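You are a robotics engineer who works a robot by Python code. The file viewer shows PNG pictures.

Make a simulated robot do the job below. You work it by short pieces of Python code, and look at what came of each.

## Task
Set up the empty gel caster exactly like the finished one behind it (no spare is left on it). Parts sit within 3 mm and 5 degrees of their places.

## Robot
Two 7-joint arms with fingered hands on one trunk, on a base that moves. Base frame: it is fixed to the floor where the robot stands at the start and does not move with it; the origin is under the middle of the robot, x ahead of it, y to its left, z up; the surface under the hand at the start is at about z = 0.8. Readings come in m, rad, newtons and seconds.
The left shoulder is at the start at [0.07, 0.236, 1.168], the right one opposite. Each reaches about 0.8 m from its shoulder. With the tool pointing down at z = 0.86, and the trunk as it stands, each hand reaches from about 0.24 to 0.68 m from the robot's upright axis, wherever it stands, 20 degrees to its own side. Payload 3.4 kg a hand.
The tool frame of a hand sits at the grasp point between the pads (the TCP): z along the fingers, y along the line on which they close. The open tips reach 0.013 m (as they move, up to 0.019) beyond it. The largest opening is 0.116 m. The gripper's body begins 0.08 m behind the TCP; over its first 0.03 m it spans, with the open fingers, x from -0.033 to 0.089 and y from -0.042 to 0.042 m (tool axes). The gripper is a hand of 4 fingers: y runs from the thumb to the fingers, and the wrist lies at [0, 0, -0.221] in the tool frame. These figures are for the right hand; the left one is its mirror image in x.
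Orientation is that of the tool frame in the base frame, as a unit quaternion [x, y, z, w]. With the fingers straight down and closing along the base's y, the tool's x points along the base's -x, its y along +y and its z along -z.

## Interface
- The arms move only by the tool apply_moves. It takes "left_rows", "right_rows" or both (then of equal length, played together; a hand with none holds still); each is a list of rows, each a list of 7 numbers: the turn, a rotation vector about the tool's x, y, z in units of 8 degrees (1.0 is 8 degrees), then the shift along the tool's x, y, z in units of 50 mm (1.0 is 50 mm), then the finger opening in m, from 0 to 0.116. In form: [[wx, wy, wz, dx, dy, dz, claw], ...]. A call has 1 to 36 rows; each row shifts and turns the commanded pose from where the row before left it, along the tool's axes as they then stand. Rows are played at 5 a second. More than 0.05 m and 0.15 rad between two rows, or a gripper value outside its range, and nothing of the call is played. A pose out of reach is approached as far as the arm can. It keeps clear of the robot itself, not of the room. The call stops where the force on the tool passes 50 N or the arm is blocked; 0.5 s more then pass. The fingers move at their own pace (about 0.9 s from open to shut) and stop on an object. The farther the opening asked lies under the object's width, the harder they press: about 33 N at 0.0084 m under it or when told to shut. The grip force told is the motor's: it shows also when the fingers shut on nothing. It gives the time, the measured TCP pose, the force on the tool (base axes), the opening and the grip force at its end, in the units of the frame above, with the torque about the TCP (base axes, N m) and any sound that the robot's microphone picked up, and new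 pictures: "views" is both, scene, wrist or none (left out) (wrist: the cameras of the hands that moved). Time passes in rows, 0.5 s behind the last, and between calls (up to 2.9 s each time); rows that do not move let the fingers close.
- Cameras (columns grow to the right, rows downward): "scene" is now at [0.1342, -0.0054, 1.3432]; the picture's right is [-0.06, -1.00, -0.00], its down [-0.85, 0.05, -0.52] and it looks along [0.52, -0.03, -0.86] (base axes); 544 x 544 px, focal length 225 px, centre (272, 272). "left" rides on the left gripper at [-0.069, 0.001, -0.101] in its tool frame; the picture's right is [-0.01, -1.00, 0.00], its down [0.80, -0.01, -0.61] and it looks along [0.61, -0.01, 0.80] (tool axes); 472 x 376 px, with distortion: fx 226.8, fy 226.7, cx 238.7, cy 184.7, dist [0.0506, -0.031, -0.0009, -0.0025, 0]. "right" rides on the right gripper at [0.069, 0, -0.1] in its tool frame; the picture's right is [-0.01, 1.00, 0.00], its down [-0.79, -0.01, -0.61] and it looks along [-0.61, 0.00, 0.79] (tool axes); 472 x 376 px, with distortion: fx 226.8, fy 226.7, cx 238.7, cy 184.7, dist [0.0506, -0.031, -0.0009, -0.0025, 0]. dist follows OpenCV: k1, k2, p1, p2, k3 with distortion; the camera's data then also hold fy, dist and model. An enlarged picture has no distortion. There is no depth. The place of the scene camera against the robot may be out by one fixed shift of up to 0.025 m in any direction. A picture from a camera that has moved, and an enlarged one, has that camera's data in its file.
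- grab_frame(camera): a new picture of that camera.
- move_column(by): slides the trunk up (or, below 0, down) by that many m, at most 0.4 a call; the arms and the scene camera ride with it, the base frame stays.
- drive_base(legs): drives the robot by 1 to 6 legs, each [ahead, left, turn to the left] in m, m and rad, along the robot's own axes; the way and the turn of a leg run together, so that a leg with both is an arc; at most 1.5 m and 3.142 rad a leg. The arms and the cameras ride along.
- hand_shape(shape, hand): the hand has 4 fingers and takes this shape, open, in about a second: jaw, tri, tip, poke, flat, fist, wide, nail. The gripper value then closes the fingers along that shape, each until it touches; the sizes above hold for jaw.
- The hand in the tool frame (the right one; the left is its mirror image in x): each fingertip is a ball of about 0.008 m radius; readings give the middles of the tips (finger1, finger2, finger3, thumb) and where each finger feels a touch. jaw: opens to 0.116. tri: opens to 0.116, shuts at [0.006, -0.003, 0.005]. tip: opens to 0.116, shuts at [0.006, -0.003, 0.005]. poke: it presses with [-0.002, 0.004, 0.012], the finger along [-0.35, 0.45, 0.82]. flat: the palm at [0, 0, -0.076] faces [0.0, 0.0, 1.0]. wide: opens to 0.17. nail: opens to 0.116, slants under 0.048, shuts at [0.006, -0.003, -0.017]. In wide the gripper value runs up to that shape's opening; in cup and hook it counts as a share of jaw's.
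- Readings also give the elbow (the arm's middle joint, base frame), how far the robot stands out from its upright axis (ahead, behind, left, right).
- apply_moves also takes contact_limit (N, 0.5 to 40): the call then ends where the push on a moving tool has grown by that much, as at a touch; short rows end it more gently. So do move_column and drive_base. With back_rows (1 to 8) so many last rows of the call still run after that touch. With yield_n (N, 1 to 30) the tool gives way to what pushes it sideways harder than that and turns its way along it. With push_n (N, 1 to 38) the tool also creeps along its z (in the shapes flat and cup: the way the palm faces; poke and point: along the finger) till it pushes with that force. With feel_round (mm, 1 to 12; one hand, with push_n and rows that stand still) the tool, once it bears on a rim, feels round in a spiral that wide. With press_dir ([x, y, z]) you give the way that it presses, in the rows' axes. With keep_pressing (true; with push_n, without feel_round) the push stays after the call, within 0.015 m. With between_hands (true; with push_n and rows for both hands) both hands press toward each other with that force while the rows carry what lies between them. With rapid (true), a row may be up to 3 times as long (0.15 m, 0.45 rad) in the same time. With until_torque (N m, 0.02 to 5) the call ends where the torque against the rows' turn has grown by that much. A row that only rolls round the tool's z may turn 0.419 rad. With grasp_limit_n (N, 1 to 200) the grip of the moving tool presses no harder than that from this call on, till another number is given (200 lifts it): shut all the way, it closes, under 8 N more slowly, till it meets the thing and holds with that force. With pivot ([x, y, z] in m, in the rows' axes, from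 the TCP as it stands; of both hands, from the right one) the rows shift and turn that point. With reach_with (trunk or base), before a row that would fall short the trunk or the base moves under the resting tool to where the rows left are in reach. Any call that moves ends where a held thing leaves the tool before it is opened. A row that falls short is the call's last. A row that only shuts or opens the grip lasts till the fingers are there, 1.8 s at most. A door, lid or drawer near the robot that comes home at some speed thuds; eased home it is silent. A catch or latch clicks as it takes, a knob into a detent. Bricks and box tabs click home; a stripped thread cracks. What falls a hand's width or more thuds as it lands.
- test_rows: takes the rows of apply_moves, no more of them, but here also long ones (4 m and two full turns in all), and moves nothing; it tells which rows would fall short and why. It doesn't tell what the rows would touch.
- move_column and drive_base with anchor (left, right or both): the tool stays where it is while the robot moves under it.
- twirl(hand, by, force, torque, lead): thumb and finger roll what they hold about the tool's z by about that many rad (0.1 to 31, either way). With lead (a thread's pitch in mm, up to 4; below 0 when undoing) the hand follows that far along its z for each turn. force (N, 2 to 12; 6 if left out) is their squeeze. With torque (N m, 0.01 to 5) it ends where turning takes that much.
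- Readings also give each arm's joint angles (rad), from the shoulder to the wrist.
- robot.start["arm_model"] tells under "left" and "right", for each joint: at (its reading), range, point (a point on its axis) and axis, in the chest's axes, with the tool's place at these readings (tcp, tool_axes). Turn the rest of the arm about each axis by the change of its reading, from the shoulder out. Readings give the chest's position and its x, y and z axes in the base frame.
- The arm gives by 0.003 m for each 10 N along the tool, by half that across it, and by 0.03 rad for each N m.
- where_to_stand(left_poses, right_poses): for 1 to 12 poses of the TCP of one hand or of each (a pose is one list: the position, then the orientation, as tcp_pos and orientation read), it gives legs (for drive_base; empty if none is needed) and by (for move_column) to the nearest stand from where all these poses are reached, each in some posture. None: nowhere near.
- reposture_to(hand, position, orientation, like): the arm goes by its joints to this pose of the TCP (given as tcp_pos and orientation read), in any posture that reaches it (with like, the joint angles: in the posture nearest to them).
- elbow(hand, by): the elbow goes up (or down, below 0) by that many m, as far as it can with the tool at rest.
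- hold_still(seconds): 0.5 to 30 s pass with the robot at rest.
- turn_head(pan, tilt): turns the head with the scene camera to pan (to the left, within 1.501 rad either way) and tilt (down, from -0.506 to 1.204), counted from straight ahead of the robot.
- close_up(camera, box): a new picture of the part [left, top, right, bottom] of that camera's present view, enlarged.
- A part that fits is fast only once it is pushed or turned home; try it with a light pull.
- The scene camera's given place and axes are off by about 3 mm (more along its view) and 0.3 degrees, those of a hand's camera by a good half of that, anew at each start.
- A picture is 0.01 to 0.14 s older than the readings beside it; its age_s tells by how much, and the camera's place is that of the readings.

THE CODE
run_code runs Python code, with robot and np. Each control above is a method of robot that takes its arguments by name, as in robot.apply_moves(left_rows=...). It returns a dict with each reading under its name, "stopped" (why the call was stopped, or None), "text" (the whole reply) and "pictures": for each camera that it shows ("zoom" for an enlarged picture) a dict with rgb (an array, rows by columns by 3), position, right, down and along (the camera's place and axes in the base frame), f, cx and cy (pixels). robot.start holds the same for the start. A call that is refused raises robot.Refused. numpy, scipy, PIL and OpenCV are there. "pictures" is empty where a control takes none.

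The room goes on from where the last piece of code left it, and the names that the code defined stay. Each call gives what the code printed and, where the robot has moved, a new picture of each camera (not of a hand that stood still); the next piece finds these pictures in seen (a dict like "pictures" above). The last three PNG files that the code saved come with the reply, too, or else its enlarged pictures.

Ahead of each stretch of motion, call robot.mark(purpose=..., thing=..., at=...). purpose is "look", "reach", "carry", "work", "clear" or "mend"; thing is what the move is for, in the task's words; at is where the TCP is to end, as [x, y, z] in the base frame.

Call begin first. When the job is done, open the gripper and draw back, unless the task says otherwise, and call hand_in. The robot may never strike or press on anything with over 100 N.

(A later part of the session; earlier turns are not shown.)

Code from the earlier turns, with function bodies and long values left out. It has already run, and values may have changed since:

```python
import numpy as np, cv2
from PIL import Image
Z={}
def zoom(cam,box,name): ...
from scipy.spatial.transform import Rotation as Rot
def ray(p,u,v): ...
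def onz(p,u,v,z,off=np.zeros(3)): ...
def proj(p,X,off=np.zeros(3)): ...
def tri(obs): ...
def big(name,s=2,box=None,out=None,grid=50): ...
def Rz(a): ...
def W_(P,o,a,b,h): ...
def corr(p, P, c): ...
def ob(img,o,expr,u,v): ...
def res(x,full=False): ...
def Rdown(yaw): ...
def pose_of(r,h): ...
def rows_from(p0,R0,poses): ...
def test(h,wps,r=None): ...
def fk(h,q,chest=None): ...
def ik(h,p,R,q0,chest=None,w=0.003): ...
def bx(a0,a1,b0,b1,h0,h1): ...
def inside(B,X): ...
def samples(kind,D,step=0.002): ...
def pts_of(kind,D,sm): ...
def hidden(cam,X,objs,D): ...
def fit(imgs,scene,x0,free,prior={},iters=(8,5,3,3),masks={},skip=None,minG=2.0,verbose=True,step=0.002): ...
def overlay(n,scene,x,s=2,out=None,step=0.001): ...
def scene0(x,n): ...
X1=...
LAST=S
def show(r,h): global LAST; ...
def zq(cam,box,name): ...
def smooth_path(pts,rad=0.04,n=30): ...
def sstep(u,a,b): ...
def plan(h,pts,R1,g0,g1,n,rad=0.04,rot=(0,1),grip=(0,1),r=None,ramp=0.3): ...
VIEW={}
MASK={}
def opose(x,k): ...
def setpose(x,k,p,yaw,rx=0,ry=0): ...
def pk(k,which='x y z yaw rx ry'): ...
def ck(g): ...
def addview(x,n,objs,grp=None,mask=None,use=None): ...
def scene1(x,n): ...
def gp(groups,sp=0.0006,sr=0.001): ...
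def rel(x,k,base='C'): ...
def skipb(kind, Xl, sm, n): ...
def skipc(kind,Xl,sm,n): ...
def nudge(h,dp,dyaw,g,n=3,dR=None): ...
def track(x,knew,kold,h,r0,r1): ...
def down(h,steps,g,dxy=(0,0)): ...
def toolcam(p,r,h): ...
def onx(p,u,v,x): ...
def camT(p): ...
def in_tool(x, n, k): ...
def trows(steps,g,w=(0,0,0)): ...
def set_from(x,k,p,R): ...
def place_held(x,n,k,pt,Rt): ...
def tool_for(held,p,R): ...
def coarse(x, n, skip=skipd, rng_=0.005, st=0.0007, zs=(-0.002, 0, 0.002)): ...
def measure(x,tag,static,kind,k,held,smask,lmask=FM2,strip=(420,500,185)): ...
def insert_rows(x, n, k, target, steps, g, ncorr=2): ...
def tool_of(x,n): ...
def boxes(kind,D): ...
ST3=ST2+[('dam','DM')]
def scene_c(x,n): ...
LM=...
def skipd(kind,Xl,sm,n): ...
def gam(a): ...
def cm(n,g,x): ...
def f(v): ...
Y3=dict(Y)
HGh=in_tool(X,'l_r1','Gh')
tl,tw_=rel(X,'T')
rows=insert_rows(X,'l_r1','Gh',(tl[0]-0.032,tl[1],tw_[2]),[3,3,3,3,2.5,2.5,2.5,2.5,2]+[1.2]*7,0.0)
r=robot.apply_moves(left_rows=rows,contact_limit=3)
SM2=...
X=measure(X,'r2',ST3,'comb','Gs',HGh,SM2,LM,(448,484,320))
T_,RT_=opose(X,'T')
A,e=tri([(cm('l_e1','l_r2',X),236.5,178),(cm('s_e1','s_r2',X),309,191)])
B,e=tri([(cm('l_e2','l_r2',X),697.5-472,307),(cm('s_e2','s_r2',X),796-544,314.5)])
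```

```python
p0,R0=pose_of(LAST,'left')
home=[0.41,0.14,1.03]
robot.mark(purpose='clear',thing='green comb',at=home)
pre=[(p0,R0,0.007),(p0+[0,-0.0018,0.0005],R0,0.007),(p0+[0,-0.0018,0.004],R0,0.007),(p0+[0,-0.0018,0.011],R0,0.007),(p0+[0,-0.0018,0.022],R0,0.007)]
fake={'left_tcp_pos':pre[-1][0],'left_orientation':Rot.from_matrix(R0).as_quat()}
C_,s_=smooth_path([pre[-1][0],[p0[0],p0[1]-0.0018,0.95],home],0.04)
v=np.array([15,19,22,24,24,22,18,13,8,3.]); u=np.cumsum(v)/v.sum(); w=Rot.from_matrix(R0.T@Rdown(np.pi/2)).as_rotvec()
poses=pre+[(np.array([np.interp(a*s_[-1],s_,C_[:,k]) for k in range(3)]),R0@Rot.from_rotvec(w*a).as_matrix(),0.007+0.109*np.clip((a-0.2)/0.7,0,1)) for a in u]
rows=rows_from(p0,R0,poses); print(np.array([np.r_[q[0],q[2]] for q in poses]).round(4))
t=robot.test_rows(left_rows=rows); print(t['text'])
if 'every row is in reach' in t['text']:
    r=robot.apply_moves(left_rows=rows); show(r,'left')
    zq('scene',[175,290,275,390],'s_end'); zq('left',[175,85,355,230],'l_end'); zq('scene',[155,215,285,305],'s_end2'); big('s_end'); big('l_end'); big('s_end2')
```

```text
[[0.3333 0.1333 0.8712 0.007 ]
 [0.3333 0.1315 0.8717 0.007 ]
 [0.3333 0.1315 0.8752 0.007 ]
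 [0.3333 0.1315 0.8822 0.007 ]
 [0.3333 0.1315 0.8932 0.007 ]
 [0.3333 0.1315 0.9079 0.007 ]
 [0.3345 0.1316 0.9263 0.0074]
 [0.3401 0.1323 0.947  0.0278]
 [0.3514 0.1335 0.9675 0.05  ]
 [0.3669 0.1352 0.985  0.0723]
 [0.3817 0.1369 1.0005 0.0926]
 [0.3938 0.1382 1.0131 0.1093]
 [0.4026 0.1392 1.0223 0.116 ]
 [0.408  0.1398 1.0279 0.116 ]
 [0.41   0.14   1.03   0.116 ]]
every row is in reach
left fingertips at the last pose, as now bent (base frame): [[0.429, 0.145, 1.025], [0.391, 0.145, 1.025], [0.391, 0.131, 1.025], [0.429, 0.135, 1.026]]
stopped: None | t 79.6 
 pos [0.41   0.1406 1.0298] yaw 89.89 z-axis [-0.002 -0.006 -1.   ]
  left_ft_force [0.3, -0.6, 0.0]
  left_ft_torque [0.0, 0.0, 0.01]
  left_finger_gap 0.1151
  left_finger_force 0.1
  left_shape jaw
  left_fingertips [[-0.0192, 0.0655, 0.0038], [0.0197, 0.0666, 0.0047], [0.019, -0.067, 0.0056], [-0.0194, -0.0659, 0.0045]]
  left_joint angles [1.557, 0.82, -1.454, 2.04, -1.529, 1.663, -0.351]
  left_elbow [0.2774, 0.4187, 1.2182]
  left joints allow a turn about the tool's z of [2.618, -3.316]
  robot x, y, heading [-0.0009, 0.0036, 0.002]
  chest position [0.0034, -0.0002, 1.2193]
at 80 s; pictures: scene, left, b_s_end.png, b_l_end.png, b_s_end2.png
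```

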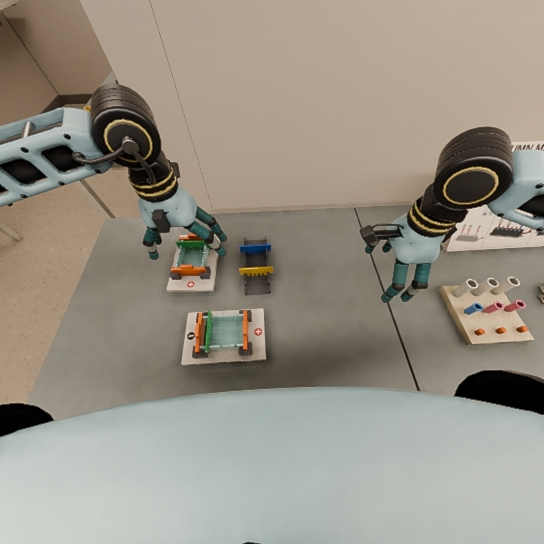

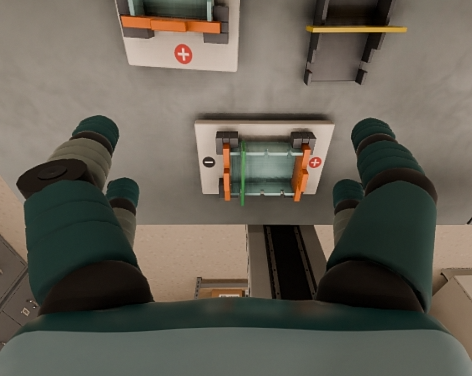

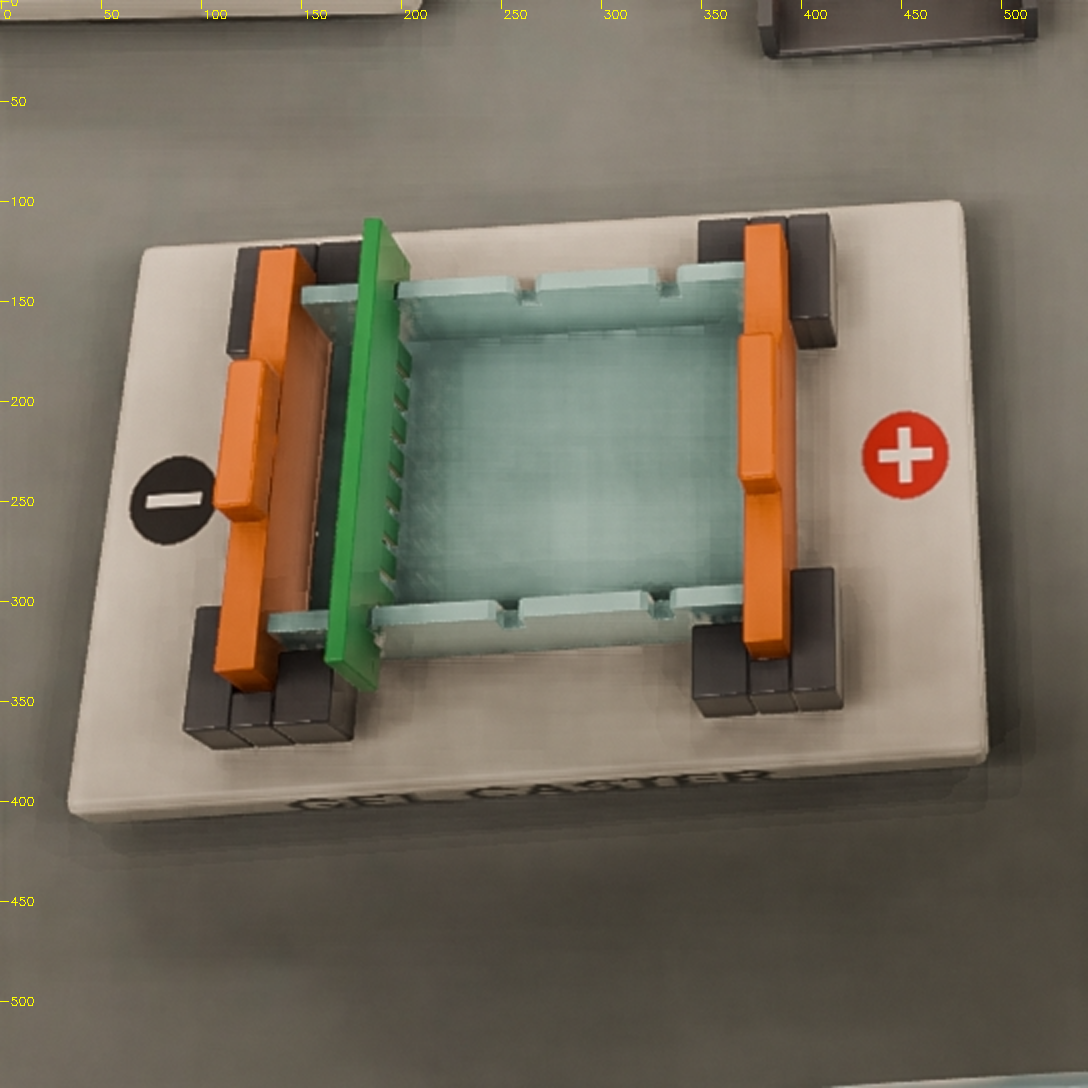

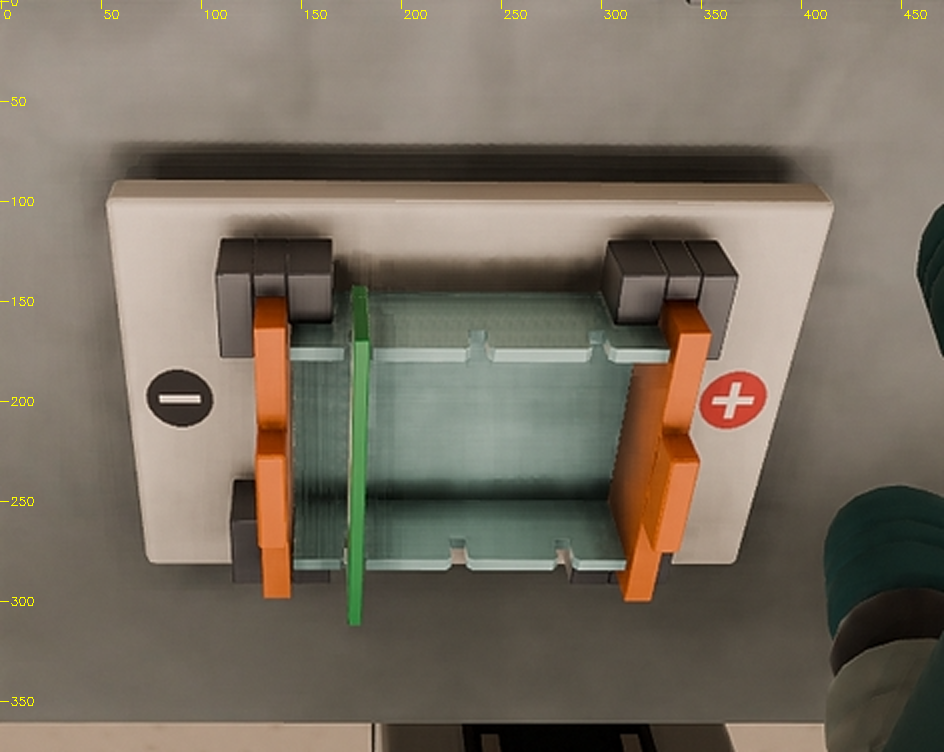

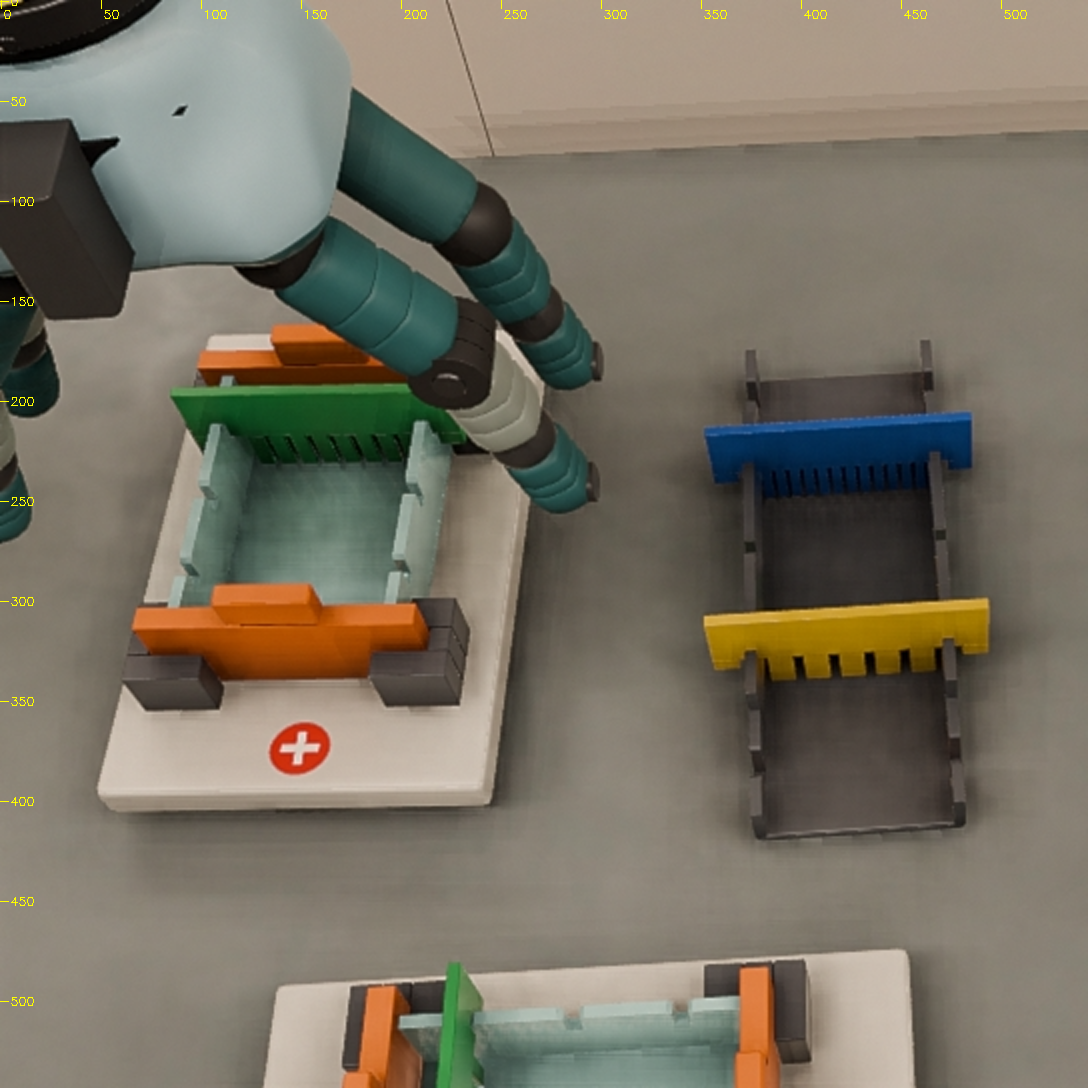

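```python
c,Rc=opose(X,'C'); set_from(X,'Gs',c+Rc@[-0.0312,0.0006,0.0493],Rc)
ALL=ST3+[('comb','Gs')]
def skipe(kind,Xl,sm,n):
    if kind=='comb': return (Xl[:,2]<-0.02)&(np.abs(Xl[:,1])<0.04)
    if kind=='dam': return (Xl[:,2]<0.003)
    return skipc(kind,Xl,sm,n)
for n in('s_end','l_end'): addview(X,n,ALL,use=[0]); coarse(X,n); VIEW[n]=(ALL,n,None)
X=fit(['s_end','l_end'],scene1,X,ck('s_end')+ck('l_end')+pk('T','x y z yaw')+pk('DP')+pk('DM')+pk('Gs'),gp(['s_end','l_end'],0.003,0.003),iters=(4,3,2.5),masks=MASK,skip=skipe,step=0.001)
for k,nm in(('T','tray'),('DP','dam +'),('DM','dam -'),('Gs','comb top')):
    p,w=rel(X,k); print(nm,'mm',((p-[0,0,0.0027])*1000).round(1),'deg',np.degrees(w).round(1))
overlay('s_end',scene1,X); overlay('l_end',scene1,X)
zq('left',[222,132,266,176],'l_tmp'); big('l_tmp')
```

```text
s_end coarse [-0.0001 -0.0001  0.    ] 5.46
l_end coarse [-0.0001 -0.0008  0.    ] 5.48
n 5218 median |r| 0.23 in1px 0.92
s_end_x=0.68(0.57) s_end_y=-0.14(0.61) s_end_z=0.09(0.23) s_end_rx=-0.58(1.00) s_end_ry=-0.78(0.94) s_end_rz=0.40(0.51) l_end_x=0.89(0.35) l_end_y=-0.36(0.37) l_end_z=1.06(0.14) l_end_rx=-1.34(1.05) l_end_ry=-0.04(0.94) l_end_rz=-0.03(0.56) T.x=286.62(0.04) T.y=99.55(0.05) T.z=824.83(0.08) T.yaw=-1572.11(0.81) DP.x=285.75(0.21) DP.y=45.40(0.18) DP.z=825.89(0.18) DP.yaw=-1569.48(1.24) DP.rx=12.11(4.51) DP.ry=-4.61(4.62) DM.x=286.76(0.20) DM.y=154.73(0.18) DM.z=825.38(0.19) DM.yaw=-1570.15(1.45) DM.rx=3.81(4.71) DM.ry=-0.43(4.66) Gs.x=286.95(0.14) Gs.y=131.28(0.07) Gs.z=870.58(0.29) Gs.yaw=-1566.93(1.34) Gs.rx=-1.05(5.16) Gs.ry=12.67(6.36)
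tray mm [0.5 0.5 0.2] deg [ 0.  0. -0.]
dam + mm [54.6 -0.4  1.2] deg [0.3 0.7 0.1]
dam - mm [-54.7   0.6   0.7] deg [0.  0.2 0.1]
comb top mm [-31.2   0.8  45.9] deg [-0.7 -0.1  0.2]
at 80 s; pictures: o_s_end.png, o_l_end.png, b_l_tmp.png
```

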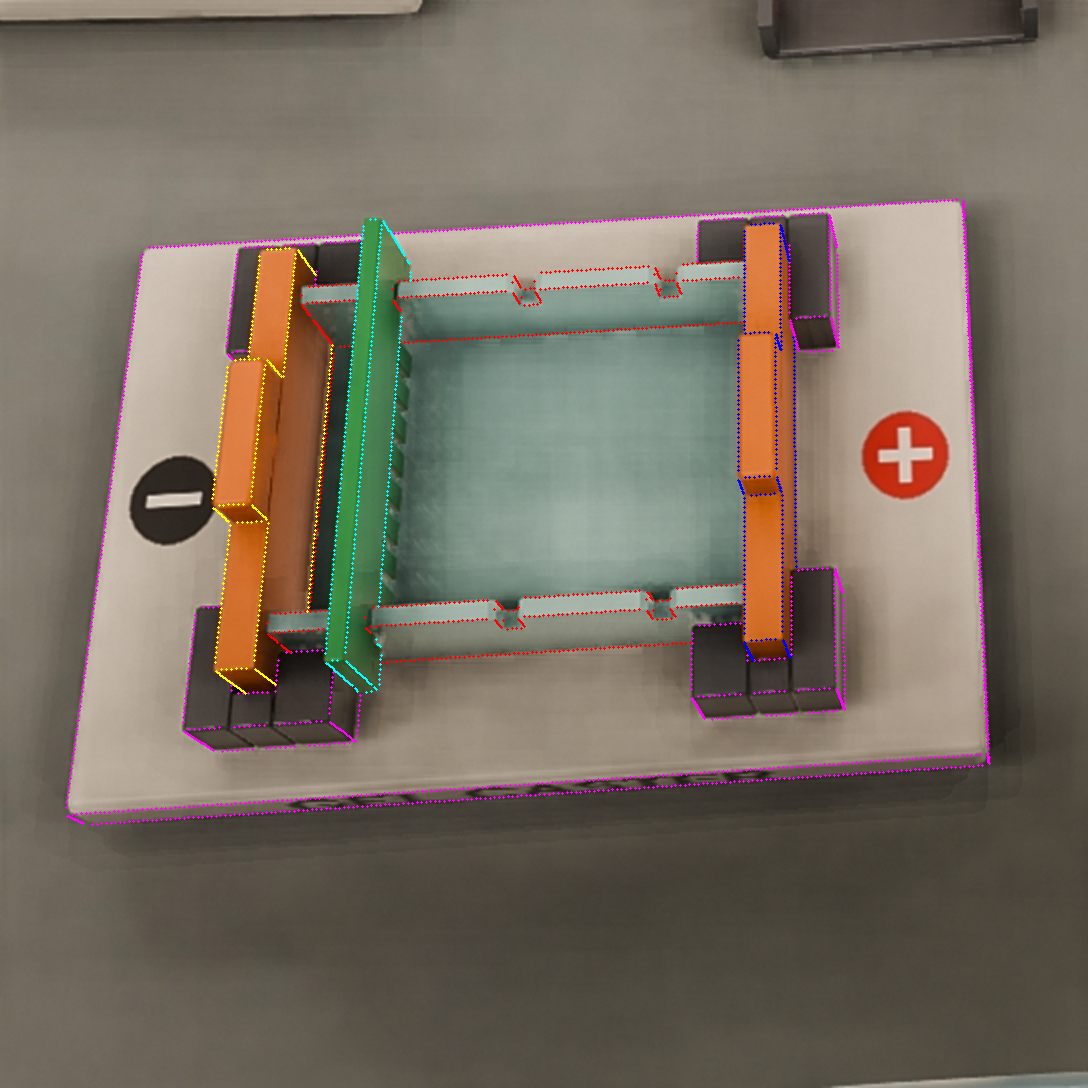

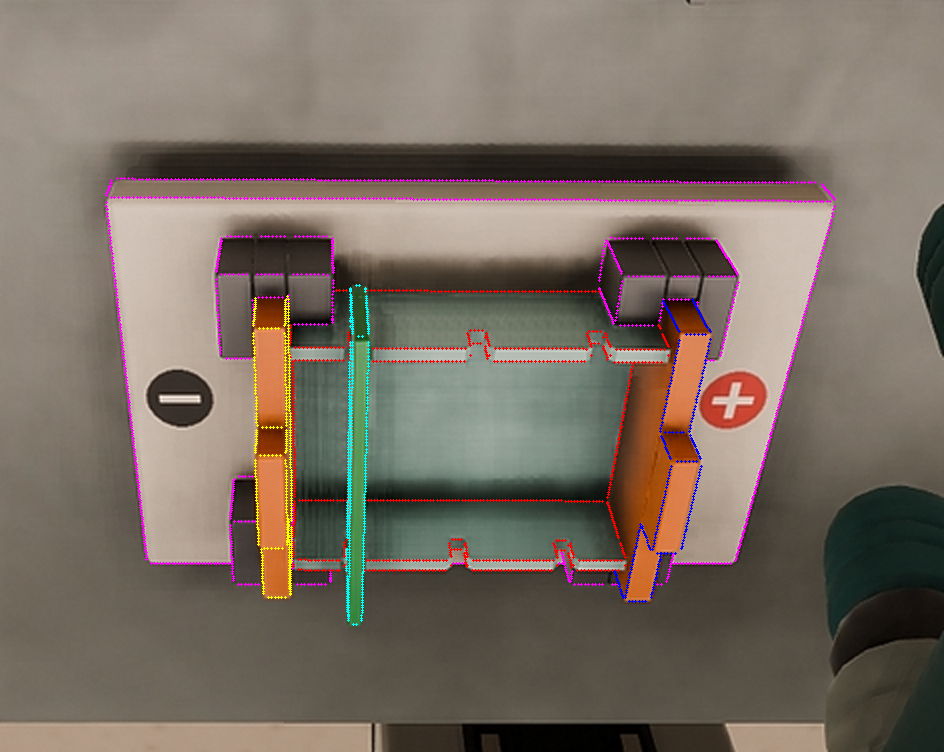

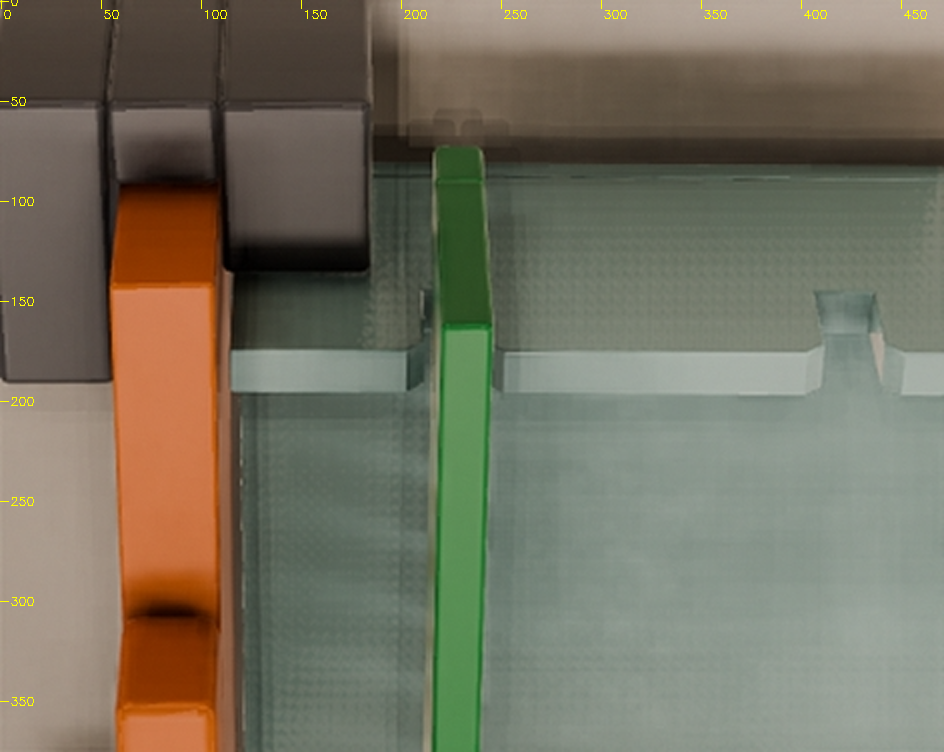

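Request:
hand_in()

```text
Handed in.
```

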